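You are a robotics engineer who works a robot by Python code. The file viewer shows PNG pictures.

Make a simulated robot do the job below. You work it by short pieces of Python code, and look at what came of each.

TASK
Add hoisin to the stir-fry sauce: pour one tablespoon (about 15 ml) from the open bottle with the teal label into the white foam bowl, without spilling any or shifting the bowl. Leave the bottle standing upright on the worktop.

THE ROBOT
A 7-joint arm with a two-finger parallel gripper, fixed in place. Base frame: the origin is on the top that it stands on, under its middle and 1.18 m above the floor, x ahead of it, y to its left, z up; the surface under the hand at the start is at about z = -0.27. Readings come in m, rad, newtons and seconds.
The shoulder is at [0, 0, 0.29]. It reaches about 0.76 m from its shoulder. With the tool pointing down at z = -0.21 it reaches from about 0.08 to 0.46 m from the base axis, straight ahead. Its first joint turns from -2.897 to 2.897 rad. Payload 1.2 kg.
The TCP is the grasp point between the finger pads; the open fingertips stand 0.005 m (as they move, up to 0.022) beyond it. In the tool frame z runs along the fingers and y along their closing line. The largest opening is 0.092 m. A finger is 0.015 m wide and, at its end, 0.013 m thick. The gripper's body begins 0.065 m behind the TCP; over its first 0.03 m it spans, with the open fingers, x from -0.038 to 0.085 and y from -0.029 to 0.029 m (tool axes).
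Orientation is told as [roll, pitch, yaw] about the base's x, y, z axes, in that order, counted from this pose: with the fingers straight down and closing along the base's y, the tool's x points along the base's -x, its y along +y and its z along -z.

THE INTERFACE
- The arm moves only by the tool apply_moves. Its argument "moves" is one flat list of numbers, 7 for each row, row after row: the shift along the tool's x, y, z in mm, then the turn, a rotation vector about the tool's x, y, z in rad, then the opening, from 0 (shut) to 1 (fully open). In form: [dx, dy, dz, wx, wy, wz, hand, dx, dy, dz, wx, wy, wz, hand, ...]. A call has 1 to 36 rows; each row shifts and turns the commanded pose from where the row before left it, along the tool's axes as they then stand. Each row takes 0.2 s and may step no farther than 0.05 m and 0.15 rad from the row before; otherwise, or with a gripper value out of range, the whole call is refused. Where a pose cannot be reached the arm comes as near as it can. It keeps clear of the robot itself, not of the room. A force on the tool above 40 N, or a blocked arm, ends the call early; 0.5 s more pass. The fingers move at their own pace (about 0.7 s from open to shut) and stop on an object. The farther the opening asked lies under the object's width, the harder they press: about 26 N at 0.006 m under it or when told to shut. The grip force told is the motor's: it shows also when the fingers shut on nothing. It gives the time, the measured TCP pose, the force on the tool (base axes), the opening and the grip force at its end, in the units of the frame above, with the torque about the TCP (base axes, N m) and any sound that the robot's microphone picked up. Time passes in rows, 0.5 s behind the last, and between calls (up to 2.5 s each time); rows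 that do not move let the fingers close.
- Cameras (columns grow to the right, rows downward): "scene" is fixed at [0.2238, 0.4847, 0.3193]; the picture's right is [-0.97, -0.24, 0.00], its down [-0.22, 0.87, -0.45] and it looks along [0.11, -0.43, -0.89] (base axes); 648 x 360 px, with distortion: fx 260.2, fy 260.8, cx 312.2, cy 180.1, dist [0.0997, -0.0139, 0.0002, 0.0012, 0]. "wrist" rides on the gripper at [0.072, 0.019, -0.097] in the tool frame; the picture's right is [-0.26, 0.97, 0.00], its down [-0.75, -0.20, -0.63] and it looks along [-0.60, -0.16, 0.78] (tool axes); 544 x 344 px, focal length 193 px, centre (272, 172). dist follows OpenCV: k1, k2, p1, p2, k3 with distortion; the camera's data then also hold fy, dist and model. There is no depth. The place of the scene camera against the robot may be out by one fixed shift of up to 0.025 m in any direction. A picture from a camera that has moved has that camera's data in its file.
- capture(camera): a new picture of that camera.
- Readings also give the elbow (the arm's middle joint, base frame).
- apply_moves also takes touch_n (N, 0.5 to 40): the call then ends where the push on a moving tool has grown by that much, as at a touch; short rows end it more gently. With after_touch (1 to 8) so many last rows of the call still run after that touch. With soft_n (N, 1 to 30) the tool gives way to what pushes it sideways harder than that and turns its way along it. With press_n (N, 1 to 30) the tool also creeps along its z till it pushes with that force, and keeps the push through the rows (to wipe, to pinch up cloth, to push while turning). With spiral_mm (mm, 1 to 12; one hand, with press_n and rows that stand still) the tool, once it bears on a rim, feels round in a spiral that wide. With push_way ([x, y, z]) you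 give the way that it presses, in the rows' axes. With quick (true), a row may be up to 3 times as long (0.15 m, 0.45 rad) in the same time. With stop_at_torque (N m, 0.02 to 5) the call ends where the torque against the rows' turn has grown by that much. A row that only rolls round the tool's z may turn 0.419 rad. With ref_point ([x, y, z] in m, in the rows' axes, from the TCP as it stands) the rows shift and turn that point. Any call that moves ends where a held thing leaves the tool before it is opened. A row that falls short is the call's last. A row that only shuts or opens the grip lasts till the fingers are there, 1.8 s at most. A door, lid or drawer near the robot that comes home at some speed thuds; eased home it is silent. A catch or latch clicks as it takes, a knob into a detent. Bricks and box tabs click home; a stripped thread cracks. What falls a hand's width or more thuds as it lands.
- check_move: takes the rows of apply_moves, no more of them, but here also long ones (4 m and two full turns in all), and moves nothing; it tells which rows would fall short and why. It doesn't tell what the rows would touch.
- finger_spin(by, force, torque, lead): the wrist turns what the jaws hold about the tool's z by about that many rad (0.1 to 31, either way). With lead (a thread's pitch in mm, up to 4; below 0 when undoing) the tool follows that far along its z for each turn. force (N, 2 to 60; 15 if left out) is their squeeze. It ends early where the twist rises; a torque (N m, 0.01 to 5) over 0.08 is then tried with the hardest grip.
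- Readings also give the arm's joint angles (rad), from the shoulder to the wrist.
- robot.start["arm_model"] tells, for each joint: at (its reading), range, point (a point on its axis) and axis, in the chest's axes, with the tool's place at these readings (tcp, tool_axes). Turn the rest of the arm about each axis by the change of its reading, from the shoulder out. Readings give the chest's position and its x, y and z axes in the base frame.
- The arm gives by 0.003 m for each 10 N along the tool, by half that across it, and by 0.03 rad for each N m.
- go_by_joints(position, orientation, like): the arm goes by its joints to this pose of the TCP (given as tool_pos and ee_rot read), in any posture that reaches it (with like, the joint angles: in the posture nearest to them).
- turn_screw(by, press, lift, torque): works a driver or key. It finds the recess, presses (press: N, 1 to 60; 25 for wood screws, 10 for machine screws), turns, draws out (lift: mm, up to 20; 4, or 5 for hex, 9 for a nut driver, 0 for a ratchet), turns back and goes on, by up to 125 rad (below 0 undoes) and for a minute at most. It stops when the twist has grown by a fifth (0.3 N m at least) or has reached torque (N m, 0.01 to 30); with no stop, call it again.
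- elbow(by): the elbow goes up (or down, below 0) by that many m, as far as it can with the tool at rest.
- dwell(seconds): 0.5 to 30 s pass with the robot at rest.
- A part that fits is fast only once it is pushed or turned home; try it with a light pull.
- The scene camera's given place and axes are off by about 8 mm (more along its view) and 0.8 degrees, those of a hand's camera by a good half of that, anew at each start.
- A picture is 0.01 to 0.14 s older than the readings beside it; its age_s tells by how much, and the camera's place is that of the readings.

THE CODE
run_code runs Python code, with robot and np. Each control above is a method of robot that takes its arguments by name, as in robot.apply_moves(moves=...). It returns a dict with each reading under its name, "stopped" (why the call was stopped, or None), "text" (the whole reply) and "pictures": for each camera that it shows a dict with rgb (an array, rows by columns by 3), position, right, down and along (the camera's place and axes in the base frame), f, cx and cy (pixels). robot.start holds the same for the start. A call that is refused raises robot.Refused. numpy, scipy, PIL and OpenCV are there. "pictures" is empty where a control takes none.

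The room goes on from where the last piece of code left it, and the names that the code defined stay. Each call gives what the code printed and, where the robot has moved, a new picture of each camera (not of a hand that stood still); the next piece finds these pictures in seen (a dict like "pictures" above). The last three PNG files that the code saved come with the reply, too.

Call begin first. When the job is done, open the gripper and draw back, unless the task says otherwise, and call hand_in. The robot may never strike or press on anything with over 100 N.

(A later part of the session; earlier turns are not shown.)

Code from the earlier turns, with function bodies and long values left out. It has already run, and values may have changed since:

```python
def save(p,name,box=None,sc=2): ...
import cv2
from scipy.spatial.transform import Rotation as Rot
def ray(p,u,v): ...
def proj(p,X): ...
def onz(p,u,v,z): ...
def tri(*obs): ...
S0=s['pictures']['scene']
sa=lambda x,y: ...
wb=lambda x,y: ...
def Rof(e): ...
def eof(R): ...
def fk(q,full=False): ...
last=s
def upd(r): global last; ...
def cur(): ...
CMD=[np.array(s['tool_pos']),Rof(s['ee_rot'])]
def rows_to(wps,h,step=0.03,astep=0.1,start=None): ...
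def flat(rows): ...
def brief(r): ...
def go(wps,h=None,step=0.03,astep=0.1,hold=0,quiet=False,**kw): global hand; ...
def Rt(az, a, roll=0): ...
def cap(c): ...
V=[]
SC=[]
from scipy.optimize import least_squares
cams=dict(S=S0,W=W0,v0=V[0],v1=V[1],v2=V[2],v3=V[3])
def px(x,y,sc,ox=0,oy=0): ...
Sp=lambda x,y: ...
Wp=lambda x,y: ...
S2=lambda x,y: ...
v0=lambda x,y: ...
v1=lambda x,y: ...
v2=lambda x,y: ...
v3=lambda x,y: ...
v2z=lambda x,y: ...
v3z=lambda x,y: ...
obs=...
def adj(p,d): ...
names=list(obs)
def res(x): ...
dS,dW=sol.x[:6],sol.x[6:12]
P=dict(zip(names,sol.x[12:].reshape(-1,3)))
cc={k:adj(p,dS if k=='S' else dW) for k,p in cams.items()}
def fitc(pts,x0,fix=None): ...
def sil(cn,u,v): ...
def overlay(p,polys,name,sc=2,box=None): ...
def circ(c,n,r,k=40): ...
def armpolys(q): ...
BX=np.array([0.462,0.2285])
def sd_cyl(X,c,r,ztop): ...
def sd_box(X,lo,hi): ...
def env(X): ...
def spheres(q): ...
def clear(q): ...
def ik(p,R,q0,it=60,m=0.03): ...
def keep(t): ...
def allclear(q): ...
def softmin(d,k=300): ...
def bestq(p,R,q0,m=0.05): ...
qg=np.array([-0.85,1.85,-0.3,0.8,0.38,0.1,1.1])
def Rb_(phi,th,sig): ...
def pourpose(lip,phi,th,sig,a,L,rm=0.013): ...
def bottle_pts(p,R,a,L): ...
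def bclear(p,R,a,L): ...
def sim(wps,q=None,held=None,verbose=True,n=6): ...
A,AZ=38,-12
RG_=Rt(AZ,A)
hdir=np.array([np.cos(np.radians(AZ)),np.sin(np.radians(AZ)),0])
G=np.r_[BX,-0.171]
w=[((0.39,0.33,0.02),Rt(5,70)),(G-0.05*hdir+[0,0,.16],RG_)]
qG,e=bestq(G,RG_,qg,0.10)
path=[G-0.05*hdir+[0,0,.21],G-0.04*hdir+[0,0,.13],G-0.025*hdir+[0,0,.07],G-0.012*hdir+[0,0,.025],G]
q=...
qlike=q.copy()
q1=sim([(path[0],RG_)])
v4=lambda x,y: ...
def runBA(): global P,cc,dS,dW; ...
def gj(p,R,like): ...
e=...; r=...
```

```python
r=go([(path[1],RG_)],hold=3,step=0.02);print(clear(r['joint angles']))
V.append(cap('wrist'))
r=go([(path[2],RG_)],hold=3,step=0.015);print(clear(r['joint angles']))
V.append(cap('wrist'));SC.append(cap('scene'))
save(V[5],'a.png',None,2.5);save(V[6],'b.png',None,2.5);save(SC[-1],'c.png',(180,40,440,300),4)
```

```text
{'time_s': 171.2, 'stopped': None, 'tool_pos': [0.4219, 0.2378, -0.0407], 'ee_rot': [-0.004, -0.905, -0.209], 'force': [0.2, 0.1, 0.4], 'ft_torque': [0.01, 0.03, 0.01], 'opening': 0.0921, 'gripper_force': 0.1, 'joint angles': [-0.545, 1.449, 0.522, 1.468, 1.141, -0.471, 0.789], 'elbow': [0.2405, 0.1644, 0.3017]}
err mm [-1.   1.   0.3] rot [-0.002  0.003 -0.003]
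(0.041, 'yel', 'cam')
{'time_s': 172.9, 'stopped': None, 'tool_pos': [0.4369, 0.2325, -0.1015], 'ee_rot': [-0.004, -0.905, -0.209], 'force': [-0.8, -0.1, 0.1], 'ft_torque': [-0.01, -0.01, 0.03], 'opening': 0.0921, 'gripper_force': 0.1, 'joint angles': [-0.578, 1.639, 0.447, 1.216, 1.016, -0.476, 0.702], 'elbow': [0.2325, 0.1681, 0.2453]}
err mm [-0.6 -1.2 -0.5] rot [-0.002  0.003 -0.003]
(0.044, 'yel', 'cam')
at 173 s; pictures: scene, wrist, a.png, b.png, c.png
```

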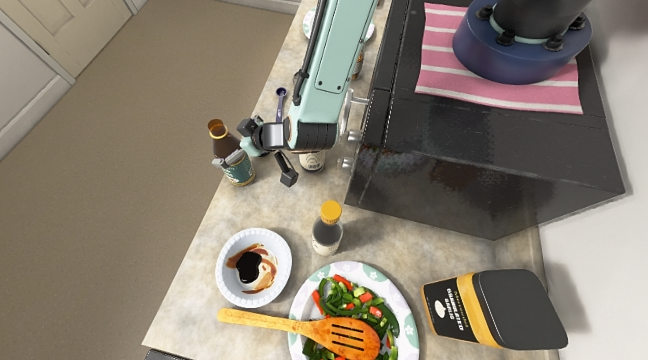

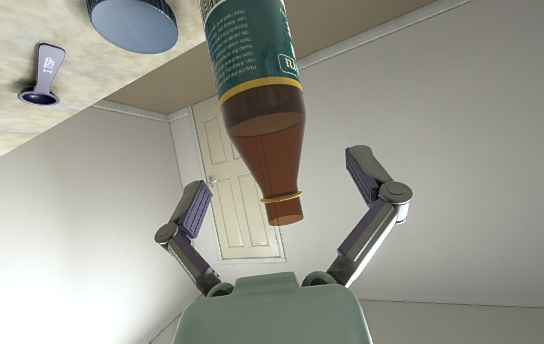

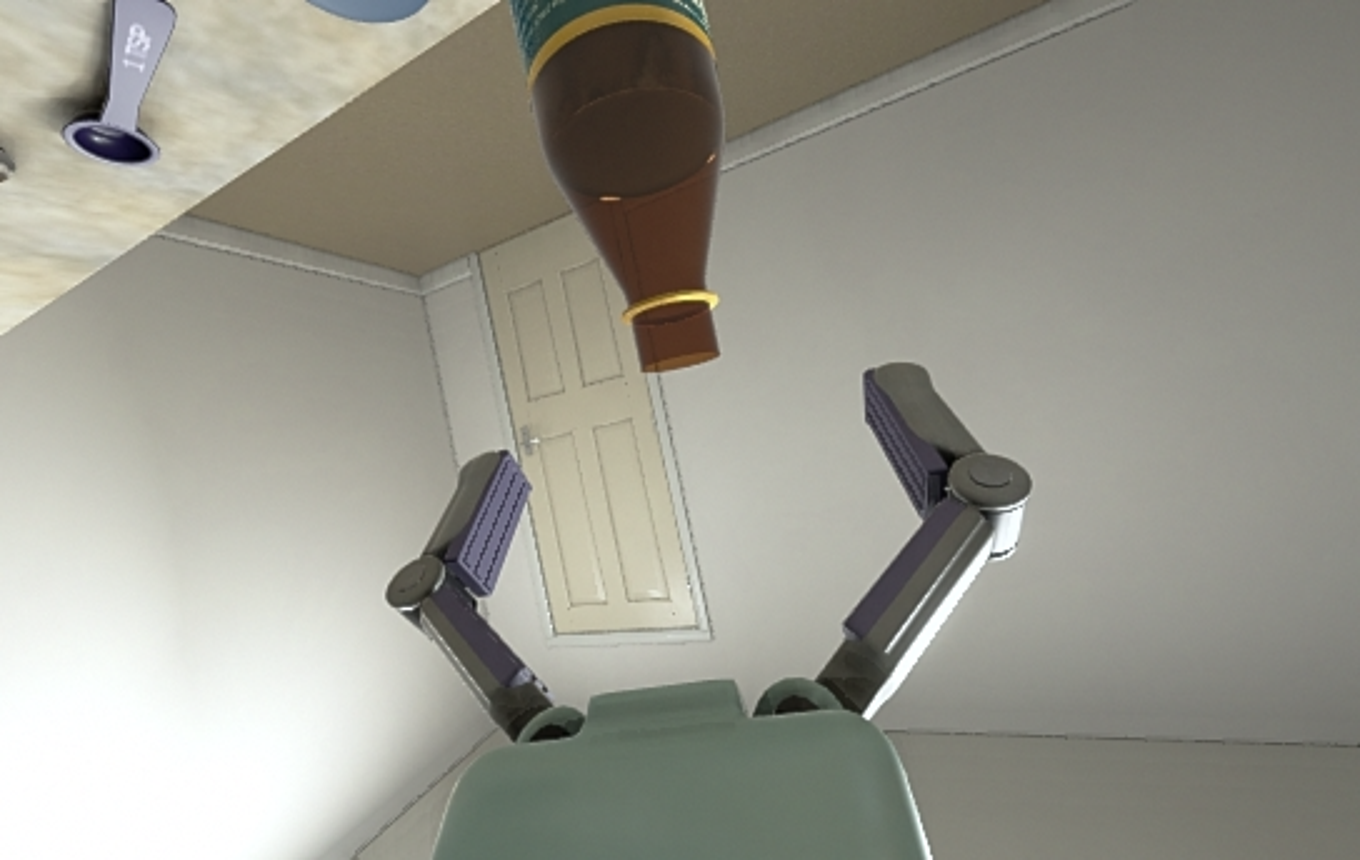

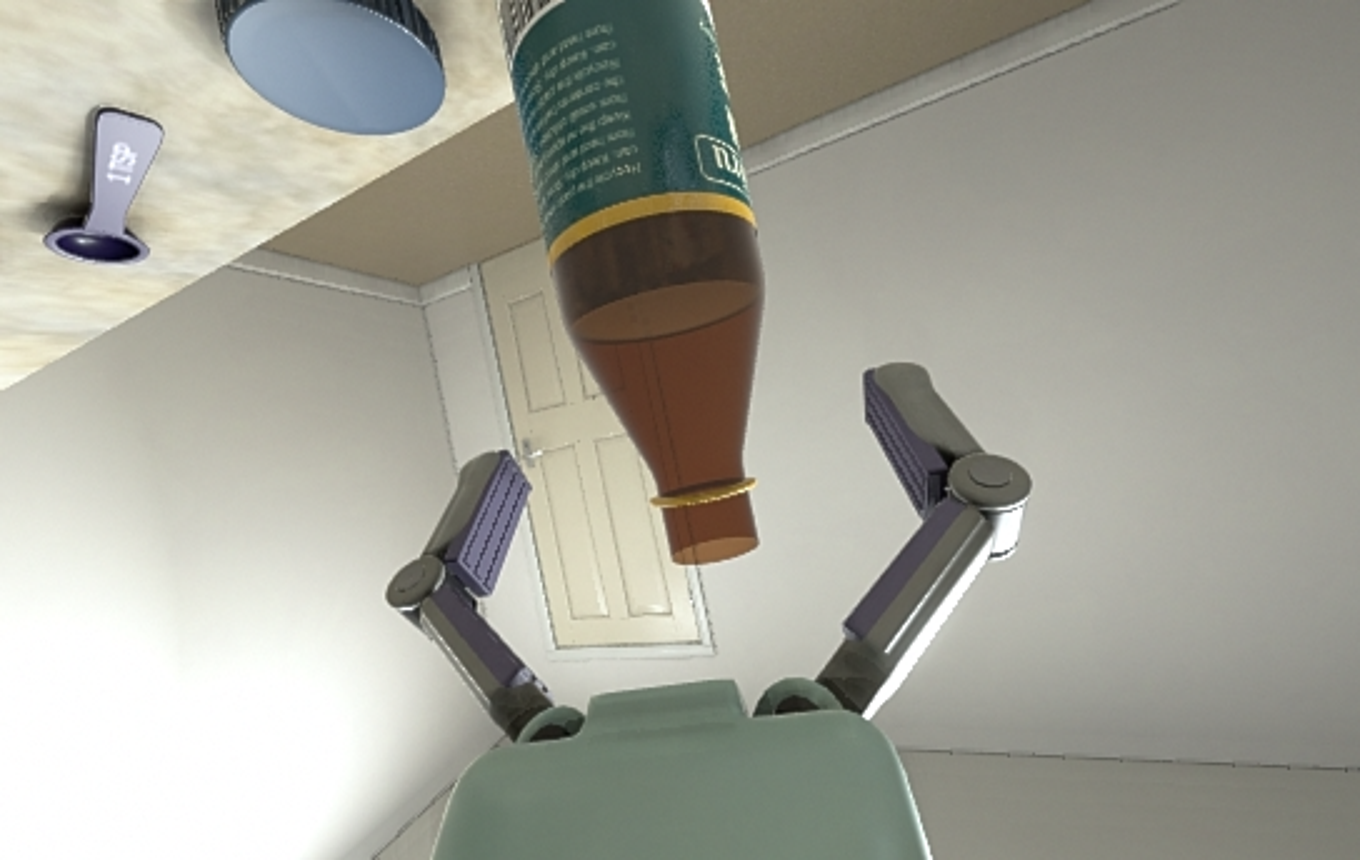

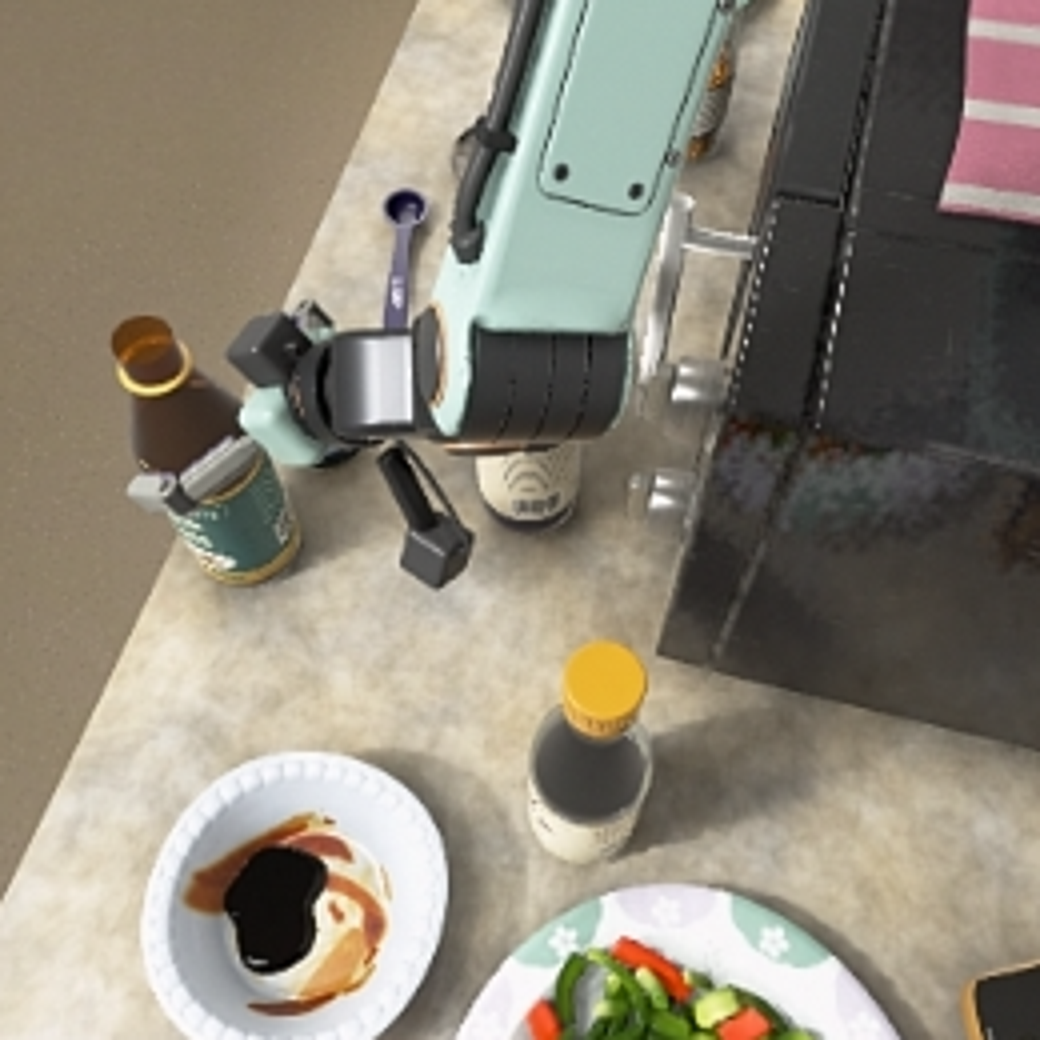

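```python
v5=lambda x,y:('v5',)+px(x,y,2.5);v6=lambda x,y:('v6',)+px(x,y,2.5)
cams['v5']=V[5];cams['v6']=V[6]
obs['mouth']+=[v5(680,362),v6(715.5,550)];obs['ring']+=[v5(671,308),v6(703.5,492)];obs['tsp']+=[v5(111,141),v6(97,245)];obs['tspend'].append(v6(132,113))
runBA()
B=(P['mouth'][:2]+P['ring'][:2])/2
for q in [v6(500,10),v6(711,10),v6(527,150),v6(742,150),v6(549,260),v6(757,230),v6(565,320),v6(764,290),v6(600,385),v6(757,370),v6(645,460),v6(743,450),v6(657,485),v6(744,475),v6(668,530),v6(756,520),
          v5(531,90),v5(717,60),v5(545,160),v5(724,130),v5(590,240),v5(712,220),v5(626,298),v5(706,285)]: print(q[0],sil(*q))
print('liq',fitc([v6(573,328),v6(600,304),v6(660,287),v6(720,280),v6(760,289),v6(720,319),v6(660,337),v6(600,341),v5(600,96),v5(650,87),v5(700,105),v5(700,168),v5(620,198),v5(555,150)],[-0.14,.028],B))
print('lab',fitc([v6(553,265),v6(600,229),v6(680,211),v6(755,226),v5(533,87),v5(580,36),v5(650,20),v5(715,60)],[-0.15,.032],B))
# finger check in tool frame
pc,Rc=cur();w=cc['v6'];wt=dict(w,position=Rc.T@(w['position']-pc),right=Rc.T@w['right'],down=Rc.T@w['down'],along=Rc.T@w['along'])
def ony(p,u,v,x): o,d=ray(p,u,v);return (o+d*(x-o[0])/d[0]).round(4)
for a_,b_,x in [((503,451),(866,372),.0075),((531,487),(866,415),-.0075),((444,560),(930,474),.0075),((482,596),(922,515),-.0075)]:
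    print(ony(wt,*px(*a_,2.5),x),ony(wt,*px(*b_,2.5),x))
save(V[6],'a.png',(200,70,330,240),6)
```

```text
[ 0.0146 -0.005   0.0013 -0.0057 -0.0099 -0.0042] [-0.0023 -0.0057 -0.0023  0.0018  0.0084  0.004 ] 0.8052010551033447 {'mouth': array([ 0.462 ,  0.2263, -0.0663]), 'ring': array([ 0.4621,  0.2267, -0.0848]), 'yel': array([ 0.2201,  0.3395, -0.0543]), 'blue': array([ 0.2996,  0.1491, -0.0346]), 'oven': array([ 0.1995,  0.2387, -0.2643]), 'spoonend': array([ 0.4179, -0.2517, -0.2678]), 'tspend': array([ 0.4281,  0.0419, -0.2687]), 'corner': array([ 0.5041,  0.5973, -0.2609])}
v6 (np.float64(-0.2399), np.float64(0.0309))
v6 (np.float64(-0.225), np.float64(0.0322))
v6 (np.float64(-0.1966), np.float64(0.0316))
v6 (np.float64(-0.1822), np.float64(0.0325))
v6 (np.float64(-0.1628), np.float64(0.0319))
v6 (np.float64(-0.1582), np.float64(0.0319))
v6 (np.float64(-0.1444), np.float64(0.0309))
v6 (np.float64(-0.1405), np.float64(0.0303))
v6 (np.float64(-0.1234), np.float64(0.0247))
v6 (np.float64(-0.1179), np.float64(0.0234))
v6 (np.float64(-0.0982), np.float64(0.0161))
v6 (np.float64(-0.095), np.float64(0.0142))
v6 (np.float64(-0.0899), np.float64(0.014))
v6 (np.float64(-0.0874), np.float64(0.0129))
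v6 (np.float64(-0.0756), np.float64(0.0136))
v6 (np.float64(-0.0731), np.float64(0.0136))
v5 (np.float64(-0.164), np.float64(0.0304))
v5 (np.float64(-0.159), np.float64(0.0328))
v5 (np.float64(-0.1401), np.float64(0.0306))
v5 (np.float64(-0.1367), np.float64(0.0304))
v5 (np.float64(-0.1121), np.float64(0.0214))
v5 (np.float64(-0.1098), np.float64(0.0204))
v5 (np.float64(-0.0909), np.float64(0.0136))
v5 (np.float64(-0.0893), np.float64(0.014))
liq (array([-0.1407,  0.0291]), array([ 0.2,  2.1,  0.6, -0.1,  0.1, -1.7,  0.3, -0.7, -0.5, -1.2, -2.4,
        2.4,  3.1, -2.1]))
lab (array([-0.1579,  0.0315]), array([ 0.6,  1. , -0. ,  0.3, -0.6, -1.5, -0.6,  0.7]))
[ 0.0075 -0.048   0.0031] [0.0075 0.047  0.0024]
[-0.0075 -0.0472  0.0037] [-0.0075  0.0472  0.0046]
[ 0.0075 -0.0512 -0.0315] [ 0.0075  0.0476 -0.0327]
[-0.0075 -0.0509 -0.031 ] [-0.0075  0.048  -0.0297]
at 173 s; pictures: a.png
```

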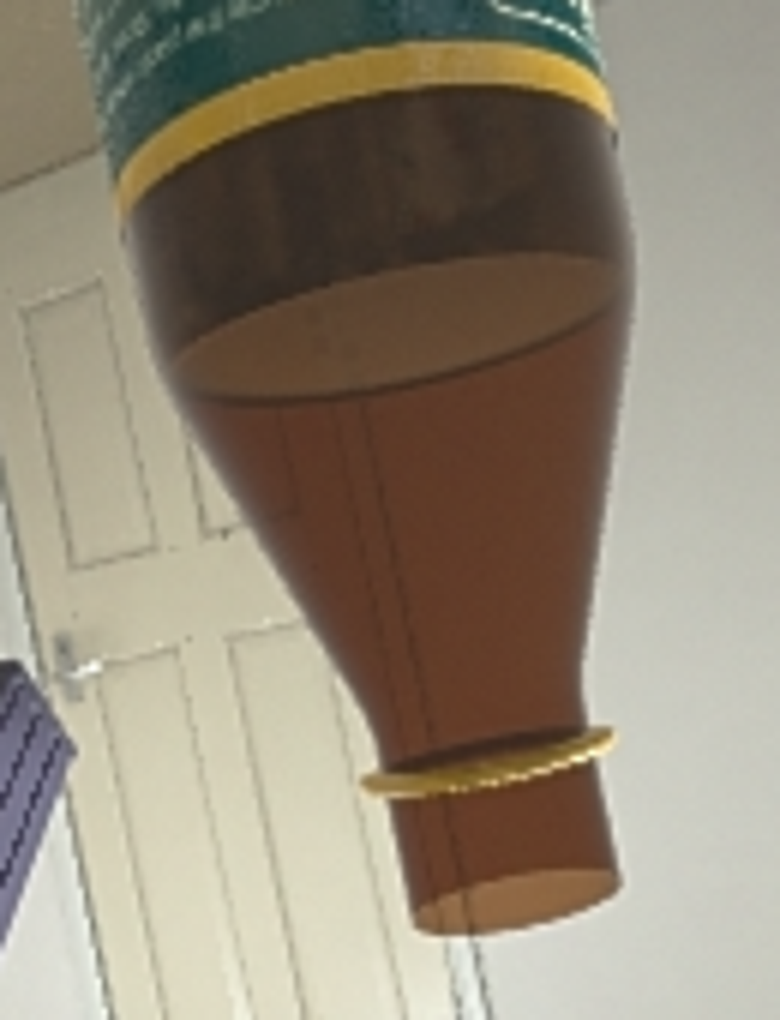

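```python
BX=np.array([0.462,0.2268]);ZM=-0.0663;G=np.r_[BX,-0.175]
w=[(G-0.013*hdir+[0,0,.03],RG_),(G,RG_)]
sim(w)
r=go(w[:1],hold=2,step=0.01,touch_n=4);print(clear(r['joint angles']))
V.append(cap('wrist'))
if not r['stopped']:
    r=go(w[1:],hold=3,step=0.008,touch_n=4);print(clear(r['joint angles']))
V.append(cap('wrist'));SC.append(cap('scene'))
save(V[-1],'b.png',None,2.5);save(SC[-1],'c.png',(180,40,440,300),4)
```

```text
[ 0.449  0.23  -0.145] e 0.0002 [-0.6   1.79  0.4   0.98  0.91 -0.44  0.61] (0.03, 'oven', 'j5') 
[ 0.462  0.227 -0.175] e 0.0002 [-0.63  1.94  0.37  0.71  0.82 -0.36  0.52] (0.024, 'oven', 'fore') 
{'time_s': 175.6, 'stopped': None, 'tool_pos': [0.4477, 0.2291, -0.1444], 'ee_rot': [-0.004, -0.905, -0.209], 'force': [0.1, 0.5, -0.1], 'ft_torque': [0.03, -0.01, 0.02], 'opening': 0.0921, 'gripper_force': 0.0, 'joint angles': [-0.606, 1.789, 0.396, 0.979, 0.911, -0.433, 0.616], 'elbow': [0.2206, 0.1693, 0.1989]}
err mm [-1.6 -0.4  0.6] rot [-0.002  0.003 -0.003]
(0.031, 'oven', 'j5')
{'time_s': 177.9, 'stopped': None, 'tool_pos': [0.4613, 0.2282, -0.1748], 'ee_rot': [-0.003, -0.905, -0.211], 'force': [0.2, 0.1, -0.4], 'ft_torque': [0.0, 0.0, 0.02], 'opening': 0.0921, 'gripper_force': 0.1, 'joint angles': [-0.641, 1.943, 0.363, 0.7, 0.826, -0.344, 0.52], 'elbow': [0.2021, 0.1656, 0.158]}
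err mm [-0.7  1.4  0.2] rot [-0.001  0.003 -0.004]
(0.025, 'oven', 'fore')
at 178 s; pictures: scene, wrist, b.png, c.png
```

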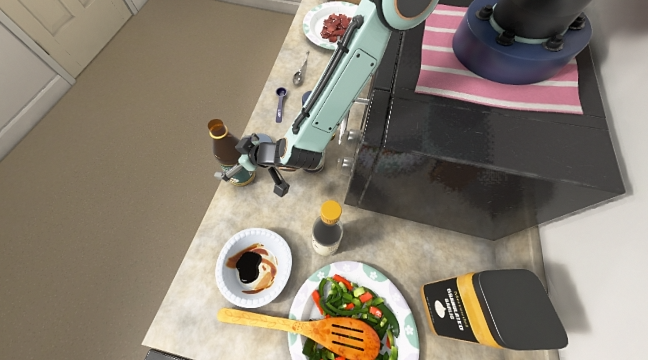

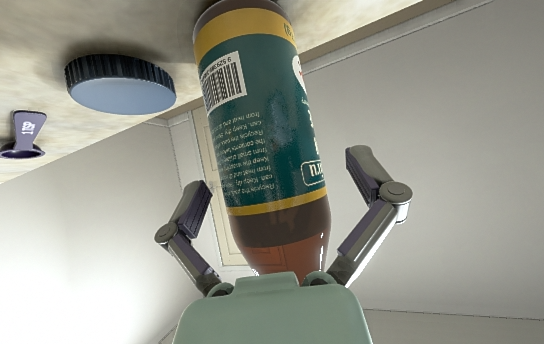

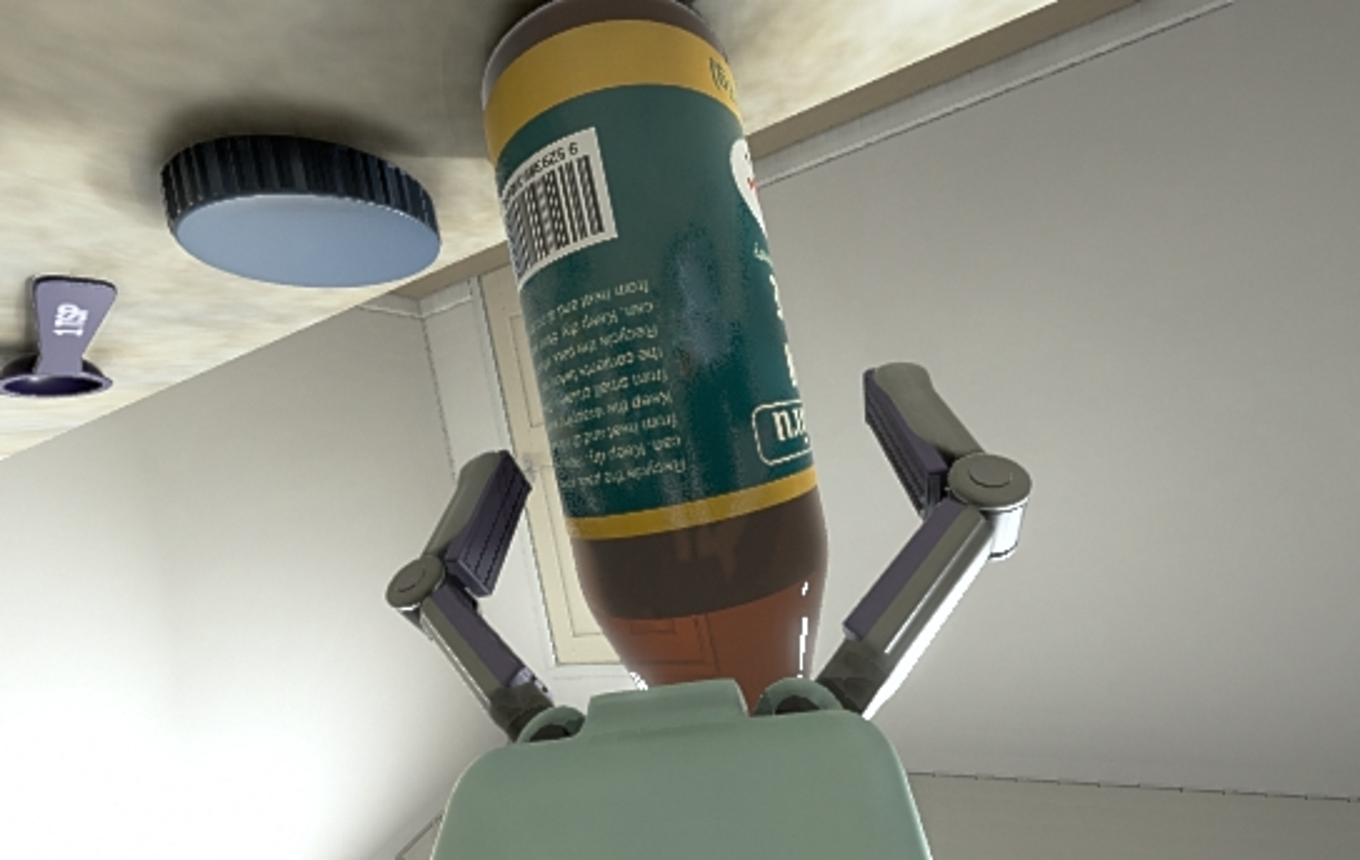

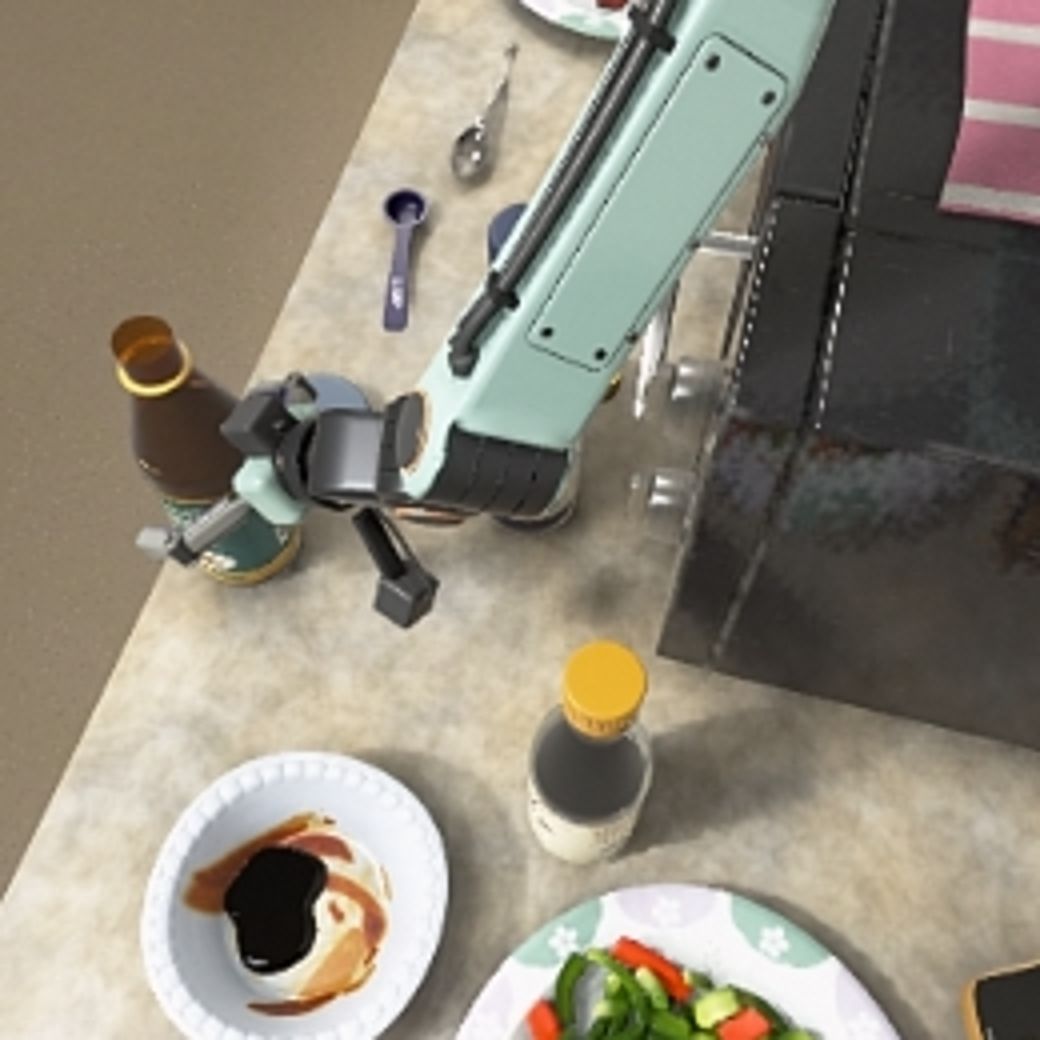

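```python
Z=[0,0,0,0,0,0]
rows=[Z+[h] for h in (0.92,0.85,0.79,0.74,0.70,0.70,0.66,0.62,0.58,0.55,0.55,0.55,0.55)]
r=upd(robot.apply_moves(moves=flat(rows)));hand=0.55;print(r['text'])
Wg=cap('wrist');save(Wg,'a.png',None,2.5)
```

```text
time_s: 181.3
tool_pos: [0.4612, 0.228, -0.1749]
ee_rot: [0.003, -0.909, -0.213]
force: [-0.7, -0.7, 1.8]
mean force: [-0.14, -0.37, 0.51]
ft_torque: [0.02, 0.12, -0.01]
opening: 0.0637
gripper_force: 25.1
joint angles: [-0.641, 1.944, 0.361, 0.703, 0.826, -0.351, 0.525]
elbow: [0.2021, 0.1656, 0.158]
joints allow a turn about the tool's z of: [3.142, -2.793]
chest position: [0.0001, 0.0002, 0.2897]
chest axes: [[1.0, 0.0, 0.0], [0.0, 1.0, 0.0], [0.0, 0.0, 1.0]]
at 181 s; pictures: scene, wrist, a.png
```

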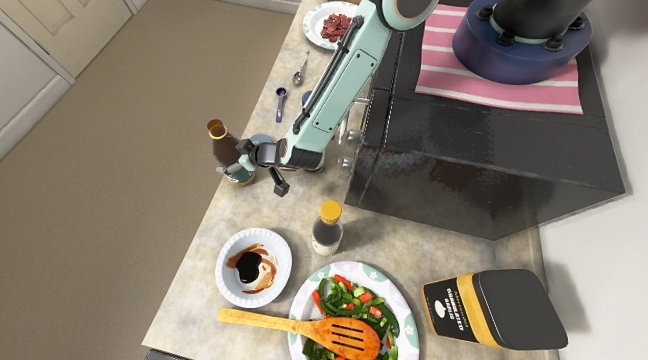

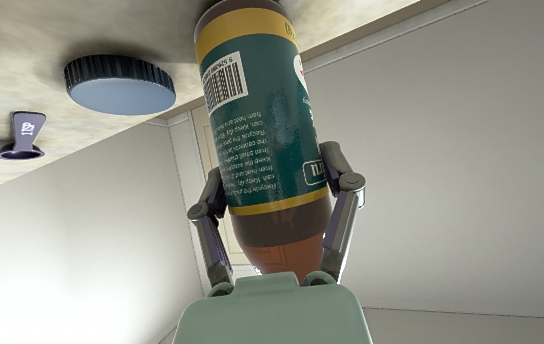

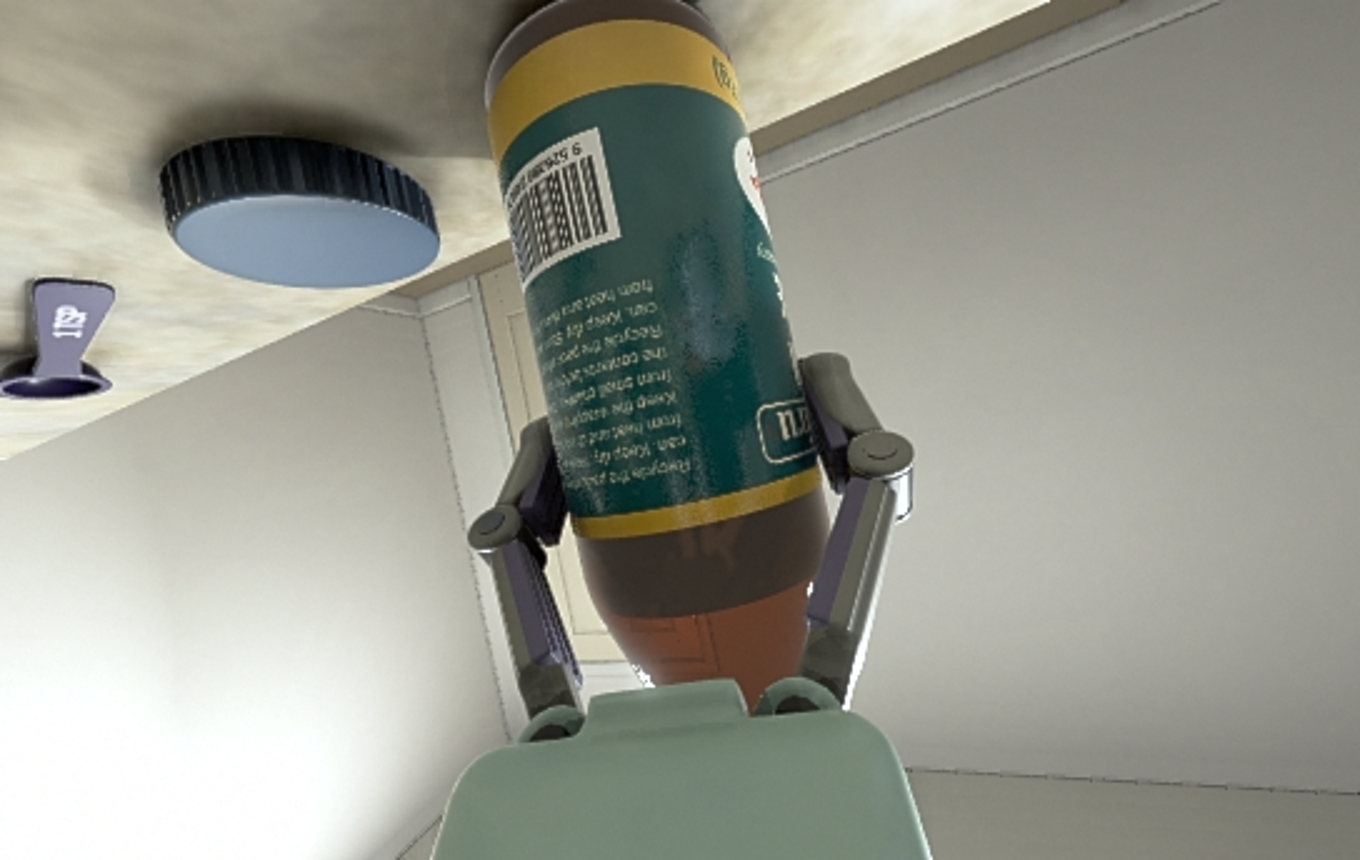

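```python
Gp,GR=cur()
PW=G+[0,0.004,0.04]
sim([(PW,RG_)])
r=go([(G+[0,0,.012],RG_),(PW,RG_)],step=0.006,hold=6);print(r['mean force'])
Wl=cap('wrist');save(Wl,'a.png',None,2.5)
```

```text
[ 0.462  0.231 -0.135] e 0.0002 [-0.6   1.77  0.38  0.97  0.89 -0.41  0.59] (0.03, 'oven', 'j5') 
{'time_s': 184.2, 'stopped': None, 'tool_pos': [0.4607, 0.2318, -0.1364], 'ee_rot': [0.0, -0.908, -0.211], 'force': [-0.1, 0.2, -5.6], 'ft_torque': [-0.01, 0.0, 0.02], 'opening': 0.0637, 'gripper_force': 25.2, 'joint angles': [-0.6, 1.77, 0.382, 0.963, 0.894, -0.407, 0.593], 'elbow': [0.2252, 0.1664, 0.203]}
err mm [-1.3  1.  -1.4] rot [-0.    -0.    -0.002]
[0.08, -0.11, -4.93]
at 184 s; pictures: scene, wrist, a.png
```

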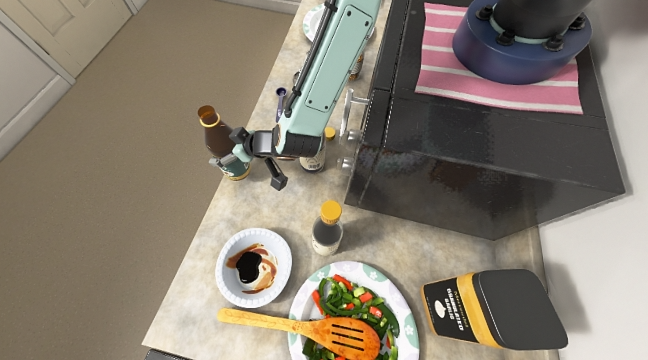

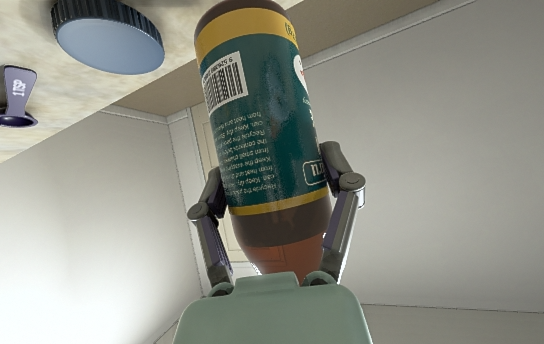

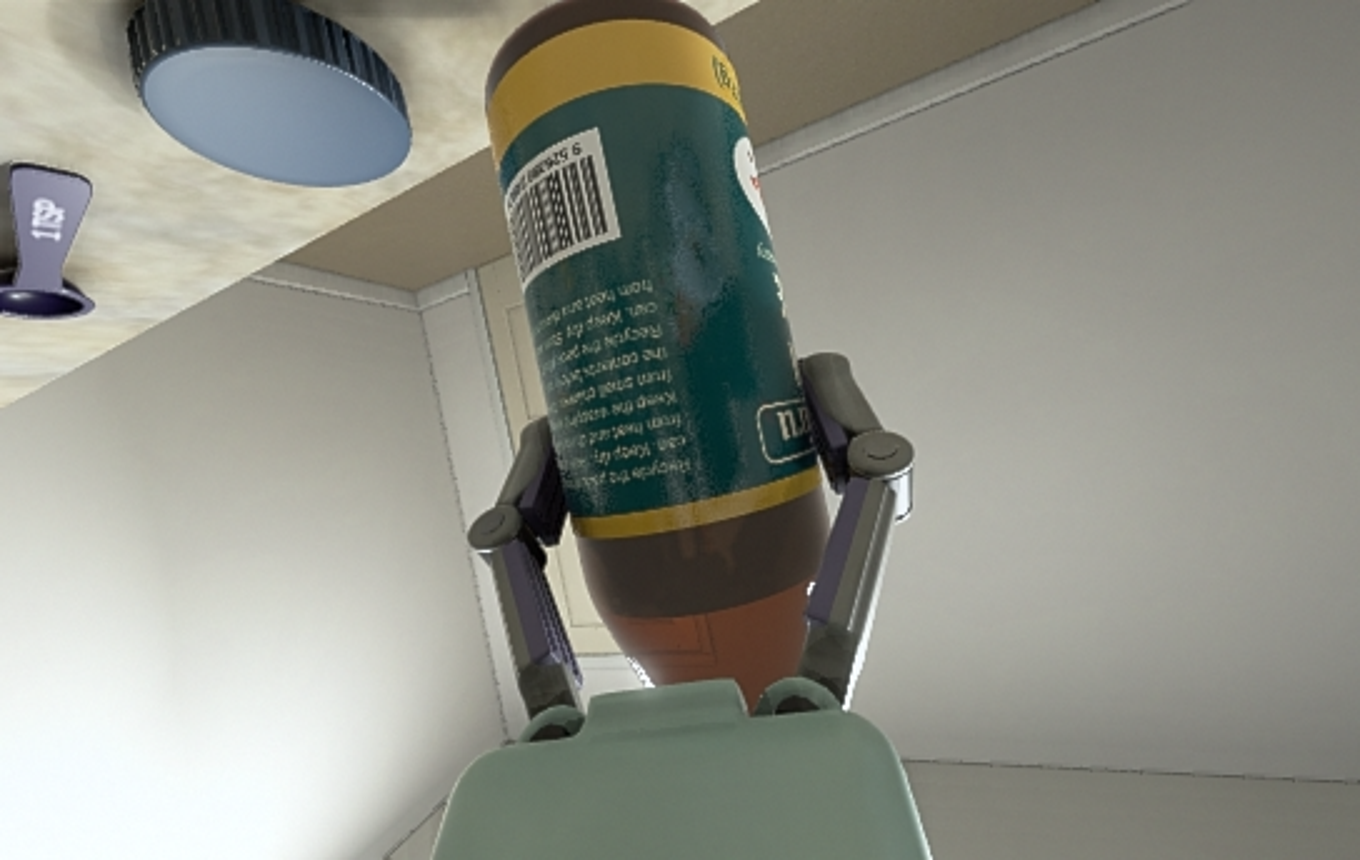

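```python
def gray(p): return cv2.cvtColor(p['rgb'],cv2.COLOR_RGB2GRAY).astype(np.float32)
def slip(p,ref=None):
    ref=ref or Wl;a=gray(ref);b=gray(p);o=[]
    for (x0,y0,x1,y1) in((215,48,252,100),(232,150,280,210),(296,158,316,200)):
        T=a[y0:y1,x0:x1];m=cv2.matchTemplate(b[y0-14:y1+14,x0-14:x1+14],T,cv2.TM_CCOEFF_NORMED)
        j,i=np.unravel_index(m.argmax(),m.shape)
        sub=lambda l,c,r:0.5*(l-r)/(l-2*c+r)
        try: o.append((round(float(i-14+sub(*m[j,i-1:i+2])),2),round(float(j-14+sub(*m[j-1:j+2,i])),2),round(float(m.max()),2)))
        except Exception: o.append((i-14,j-14,'edge'))
    return o
def weigh(n):
    o=[]
    for i in range(n):
        r=upd(robot.dwell(seconds=30));o.append(r['mean force'])
        sl=slip(cap('wrist'));print(r['mean force'],r['opening'],sl)
    o=np.array(o);print('mean',o.mean(0).round(3),'sd',o.std(0).round(3));return o
w0=weigh(2)
```

```text
[0.02, -0.02, -4.9] 0.0637 [(0.0, -0.01, 1.0), (0.0, -0.0, 0.97), (-0.01, -0.01, 0.99)]
[-0.03, 0.02, -4.93] 0.0637 [(0.0, -0.01, 1.0), (0.0, -0.01, 0.97), (-0.01, -0.02, 0.99)]
mean [-0.005  0.    -4.915] sd [0.025 0.02  0.015]
at 244 s; pictures: scene, wrist
```

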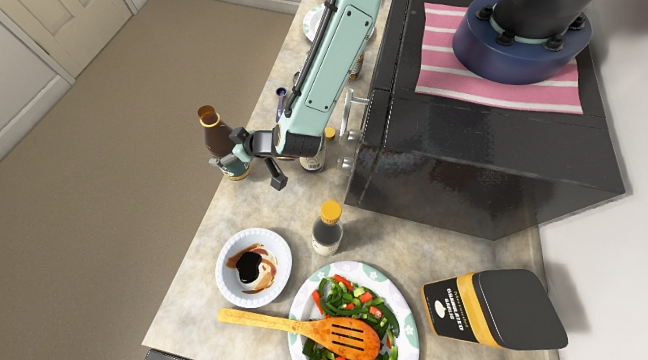

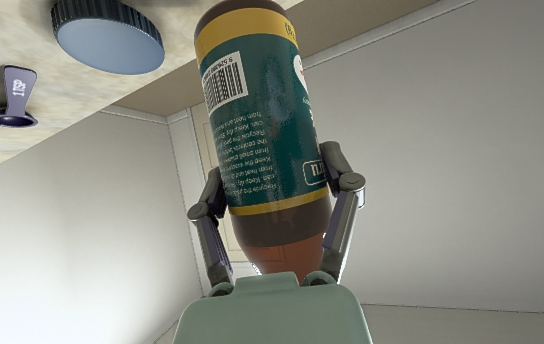

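```python
w0=np.r_[w0,weigh(6)];print(w0.mean(0))
W_lvl0=[cap('wrist') for i in range(3)];pose_lvl0=cur()
ZW=-0.268
L=0.1087
cc['S']=adj(S0,dS)
bw=fitc([Sp(222,860),Sp(375,672),Sp(528,800),Sp(360,992),Sp(280,715),Sp(470,935),Sp(480,705),Sp(260,950),
  v0(927,375),v0(1075,223),v0(1223,370),v0(1065,527),v1(840,185),v1(915,271),v1(1100,75),v1(1020,222),v1(880,60),v3(620,200),v3(765,26),v3(902,165),v3(750,327),v3(680,60),v3(850,275),Wp(567,345),Wp(685,245),Wp(793,335),Wp(675,440)],[0.36,0.43,-0.23,.07]);print(bw)
BOWL=bw[0][:2];ZRIM=bw[0][2]
def tilt(R): return np.degrees(np.arccos((R@Rt(0,A).T)[2,2]))
for phi,sig in((150,-35),(140,-35),(145,-40),(150,-42)):
    LIP=np.r_[BOWL+(-.003,-.006),-0.148]
    pe,Re=pourpose(LIP+[0,0,.012],phi,62,sig,A,L)
    rv=Rot.from_matrix(RG_.T@Re).as_rotvec()
    w=[(PW+(pe-PW)*t+np.array([.02,0,.035])*np.sin(np.pi*t),RG_@Rot.from_rotvec(rv*t).as_matrix()) for t in np.linspace(0,1,7)[1:]]
    print(phi,sig,[round(tilt(R)) for p,R in w])
    w+=[pourpose(LIP,phi,th,sig,A,L) for th in(72,80,88)]
    sim(w,held=(A,L),n=4)
```

```text
[-0.01, 0.03, -4.94] 0.0637 [(0.0, -0.02, 1.0), (0.0, -0.01, 0.97), (-0.01, -0.03, 0.99)]
[0.0, -0.01, -4.9] 0.0637 [(0.0, -0.02, 1.0), (0.0, -0.02, 0.97), (-0.01, -0.03, 0.99)]
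[0.01, 0.02, -4.9] 0.0637 [(0.0, -0.03, 1.0), (-0.0, -0.02, 0.97), (-0.01, -0.05, 0.99)]
[-0.01, 0.07, -4.92] 0.0637 [(0.0, -0.03, 1.0), (-0.0, -0.03, 0.96), (-0.01, -0.05, 0.99)]
[-0.05, 0.02, -4.93] 0.0637 [(-0.0, -0.04, 1.0), (-0.01, -0.03, 0.96), (-0.01, -0.06, 0.99)]
[0.03, 0.01, -4.95] 0.0637 [(-0.0, -0.04, 1.0), (-0.01, -0.04, 0.96), (-0.01, -0.07, 0.98)]
mean [-0.005  0.023 -4.923] sd [0.024 0.024 0.019]
[-0.005    0.0175  -4.92125]
(array([ 0.3483,  0.4265, -0.2273,  0.0747]), array([ 0.9,  0.9,  0.6,  0.2,  2.5, -2.8, -0.6,  0. , -1.6, -1.6,  2. ,
        2. , -1.3,  0.5,  2.9, -4.7,  1.9, -0.4, -0.1,  1.8, -1.4,  0.4,
       -3.1, -0.2,  0.6,  0.7, -0.1]))
150 -35 [12, 25, 36, 46, 55, 62]
[ 0.467  0.254 -0.124] e 0.0 [-0.65  1.7   0.23  1.06  0.75 -0.42  0.32] (0.04, 'oven', 'j5') (0.041, 'top')
[ 0.47   0.277 -0.118] e 0.0 [-0.71  1.65  0.07  1.12  0.56 -0.4   0.03] (0.035, 'blue', 'cam') (0.047, 'top')
[ 0.468  0.3   -0.12 ] e 0.0 [-0.78  1.63 -0.09  1.12  0.34 -0.35 -0.27] (0.029, 'blue', 'cam') (0.052, 'top')
[ 0.46   0.323 -0.132] e 0.0 [-0.84  1.66 -0.25  1.05  0.13 -0.25 -0.56] (0.031, 'blue', 'cam') (0.049, 'top')
[ 0.448  0.346 -0.151] e 0.0 [-0.88  1.75 -0.39  0.88 -0.05 -0.09 -0.81] (0.048, 'blue', 'cam') (0.037, 'top')
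[ 0.434  0.369 -0.176] e 0.0002 [-0.86  1.92 -0.52  0.5  -0.19  0.19 -1.02] (0.026, 'bowl', 'f') (0.021, 'top')
[ 0.438  0.367 -0.169] e 0.0 [-0.96  1.91 -0.58  0.59 -0.04  0.17 -1.01] (0.028, 'bowl', 'f') (0.025, 'top')
[ 0.44   0.366 -0.154] e 0.0 [-1.06  1.89 -0.62  0.68  0.08  0.17 -1.  ] (0.034, 'yel', 'j6') (0.039, 'bowl')
[ 0.44   0.366 -0.139] e 0.0 [-1.14  1.9  -0.66  0.72  0.2   0.2  -0.99] (0.021, 'yel', 'j6') (0.05, 'bowl')
140 -35 [12, 24, 35, 46, 55, 62]
[ 0.466  0.251 -0.124] e 0.0 [-0.65  1.7   0.25  1.06  0.76 -0.4   0.33] (0.042, 'oven', 'j5') (0.041, 'top')
[ 0.466  0.272 -0.118] e 0.0 [-0.7   1.64  0.11  1.12  0.59 -0.37  0.05] (0.036, 'blue', 'cam') (0.047, 'top')
[ 0.463  0.293 -0.12 ] e 0.0 [-0.76  1.62 -0.03  1.14  0.41 -0.31 -0.24] (0.026, 'blue', 'cam') (0.052, 'top')
[ 0.454  0.314 -0.132] e 0.0 [-0.83  1.64 -0.16  1.08  0.24 -0.21 -0.51] (0.026, 'blue', 'cam') (0.049, 'top')
[ 0.44   0.334 -0.151] e 0.0 [-0.88  1.71 -0.28  0.95  0.09 -0.06 -0.77] (0.035, 'blue', 'cam') (0.037, 'top')
[ 0.423  0.355 -0.176] e 0.0 [-0.91  1.83 -0.39  0.71 -0.03  0.15 -0.99] (0.026, 'bowl', 'f') (0.021, 'top')
[ 0.428  0.351 -0.169] e 0.0 [-1.    1.86 -0.45  0.69  0.12  0.21 -0.98] (0.029, 'bowl', 'f') (0.025, 'top')
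[ 0.429  0.35  -0.154] e 0.0 [-1.07  1.87 -0.49  0.71  0.23  0.26 -0.97] (0.024, 'yel', 'j6') (0.039, 'bowl')
[ 0.429  0.35  -0.139] e 0.0 [-1.14  1.89 -0.55  0.7   0.33  0.33 -0.98] (0.016, 'yel', 'j6') (0.05, 'bowl')
145 -40 [12, 24, 35, 46, 55, 62]
[ 0.466  0.253 -0.124] e 0.0 [-0.65  1.71  0.24  1.05  0.77 -0.41  0.34] (0.041, 'oven', 'j5') (0.041, 'top')
[ 0.468  0.275 -0.118] e 0.0 [-0.71  1.66  0.1   1.11  0.61 -0.4   0.07] (0.037, 'blue', 'cam') (0.047, 'top')
[ 0.465  0.296 -0.12 ] e 0.0 [-0.78  1.64 -0.05  1.12  0.42 -0.35 -0.21] (0.029, 'blue', 'cam') (0.052, 'top')
[ 0.457  0.318 -0.132] e 0.0 [-0.84  1.67 -0.19  1.07  0.24 -0.28 -0.48] (0.029, 'blue', 'cam') (0.048, 'top')
[ 0.444  0.34  -0.151] e 0.0 [-0.9   1.73 -0.33  0.95  0.08 -0.15 -0.73] (0.038, 'blue', 'cam') (0.037, 'top')
[ 0.429  0.362 -0.176] e 0.0 [-0.93  1.85 -0.45  0.72 -0.06  0.04 -0.95] (0.023, 'bowl', 'f') (0.02, 'top')
[ 0.433  0.359 -0.169] e 0.0 [-1.01  1.88 -0.5   0.72  0.1   0.08 -0.94] (0.025, 'bowl', 'f') (0.025, 'top')
[ 0.435  0.358 -0.154] e 0.0 [-1.09  1.88 -0.53  0.76  0.22  0.11 -0.94] (0.018, 'yel', 'j6') (0.039, 'bowl')
[ 0.435  0.358 -0.139] e 0.0 [-1.15  1.9  -0.57  0.76  0.33  0.16 -0.94] (0.006, 'yel', 'j6') (0.049, 'bowl')
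150 -42 [12, 24, 35, 46, 55, 62]
[ 0.467  0.254 -0.124] e 0.0 [-0.66  1.71  0.24  1.04  0.77 -0.42  0.34] (0.039, 'oven', 'j5') (0.041, 'top')
[ 0.47   0.277 -0.118] e 0.0 [-0.72  1.67  0.08  1.1   0.6  -0.42  0.07] (0.038, 'blue', 'cam') (0.047, 'top')
[ 0.468  0.3   -0.12 ] e 0.0 [-0.79  1.66 -0.08  1.11  0.41 -0.39 -0.21] (0.031, 'blue', 'cam') (0.052, 'top')
[ 0.46   0.323 -0.132] e 0.0 [-0.86  1.69 -0.23  1.06  0.21 -0.32 -0.48] (0.031, 'blue', 'cam') (0.048, 'top')
[ 0.448  0.346 -0.151] e 0.0 [-0.91  1.76 -0.38  0.93  0.03 -0.2  -0.72] (0.043, 'blue', 'cam') (0.037, 'top')
[ 0.434  0.369 -0.176] e 0.0 [-0.91  1.89 -0.52  0.66 -0.13  0.   -0.94] (0.021, 'bowl', 'f') (0.02, 'top')
[ 0.438  0.367 -0.169] e 0.0 [-1.    1.91 -0.56  0.69  0.04  0.01 -0.93] (0.023, 'bowl', 'f') (0.025, 'top')
[ 0.44   0.366 -0.154] e 0.0 [-1.08  1.9  -0.59  0.76  0.17  0.02 -0.92] (0.022, 'yel', 'j6') (0.039, 'bowl')
[ 0.44   0.366 -0.139] e 0.0 [-1.15  1.91 -0.62  0.78  0.29  0.06 -0.92] (0.008, 'yel', 'j6') (0.049, 'bowl')
at 424 s; pictures: scene, wrist
```

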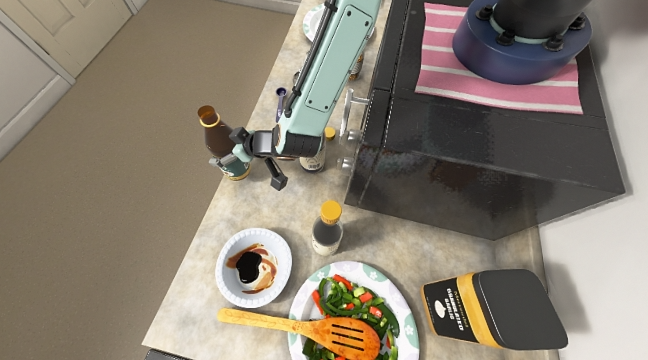

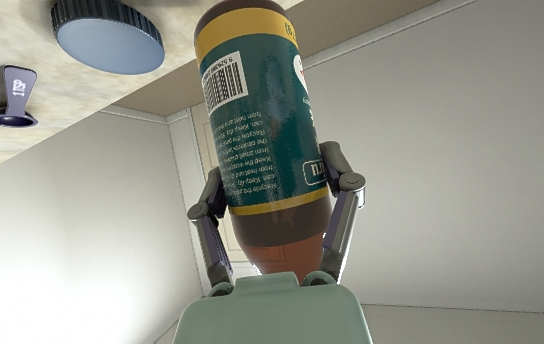

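```python
PHI,SIG=150,-35
LIP=np.r_[BOWL+(-.002,-.005),-0.148]
pe,Re=pourpose(LIP+[0,0,.015],PHI,62,SIG,A,L)
rv=Rot.from_matrix(RG_.T@Re).as_rotvec()
CARRY=[(PW+(pe-PW)*t+np.array([.027,0.003,.04])*np.sin(np.pi*t),RG_@Rot.from_rotvec(rv*t).as_matrix()) for t in np.linspace(0,1,7)[1:]]
sim(CARRY,held=(A,L),n=4)
def look(tag=None):
    global Wc,Sc
    Wc=cap('wrist');Sc=cap('scene');print('tilt',round(tilt(cur()[1]),1),'clear',clear(last['joint angles']),'slip',slip(Wc))
    save(Wc,'a.png',None,2);save(Sc,'b.png',(150,110,370,330),4.5)
r=go(CARRY[:3],step=0.01,astep=0.05,hold=3,touch_n=5)
look()
```

```text
[ 0.471  0.256 -0.121] e 0.0 [-0.65  1.7   0.23  1.05  0.74 -0.41  0.31] (0.042, 'oven', 'j5') (0.042, 'top')
[ 0.476  0.28  -0.113] e 0.0 [-0.71  1.64  0.07  1.1   0.55 -0.38  0.01] (0.04, 'blue', 'cam') (0.05, 'top')
[ 0.475  0.304 -0.114] e 0.0 [-0.77  1.62 -0.09  1.1   0.33 -0.32 -0.29] (0.036, 'blue', 'cam') (0.058, 'top')
[ 0.467  0.327 -0.125] e 0.0 [-0.83  1.66 -0.25  1.03  0.13 -0.22 -0.57] (0.038, 'blue', 'cam') (0.055, 'top')
[ 0.453  0.349 -0.146] e 0.0 [-0.87  1.74 -0.39  0.87 -0.05 -0.07 -0.83] (0.053, 'bowl', 'f') (0.042, 'top')
[ 0.435  0.37  -0.173] e 0.0001 [-0.86  1.91 -0.51  0.51 -0.19  0.19 -1.03] (0.028, 'bowl', 'f') (0.024, 'top')
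{'time_s': 429.8, 'stopped': None, 'tool_pos': [0.4749, 0.3043, -0.1131], 'ee_rot': [-0.692, -0.535, 1.281], 'force': [-0.5, 0.2, -4.6], 'ft_torque': [0.07, 0.07, 0.02], 'opening': 0.0637, 'gripper_force': 25.8, 'joint angles': [-0.757, 1.618, -0.072, 1.103, 0.332, -0.325, -0.312], 'elbow': [0.2127, 0.1938, 0.2454]}
err mm [-0.5  0.7  0.7] rot [0.001 0.003 0.001]
tilt 35.9 clear (0.037, 'blue', 'cam') slip [(0.0, -0.08, 0.97), (0.06, -0.06, 0.46), (-0.02, -0.07, 0.88)]
at 430 s; pictures: scene, wrist, a.png, b.png
```

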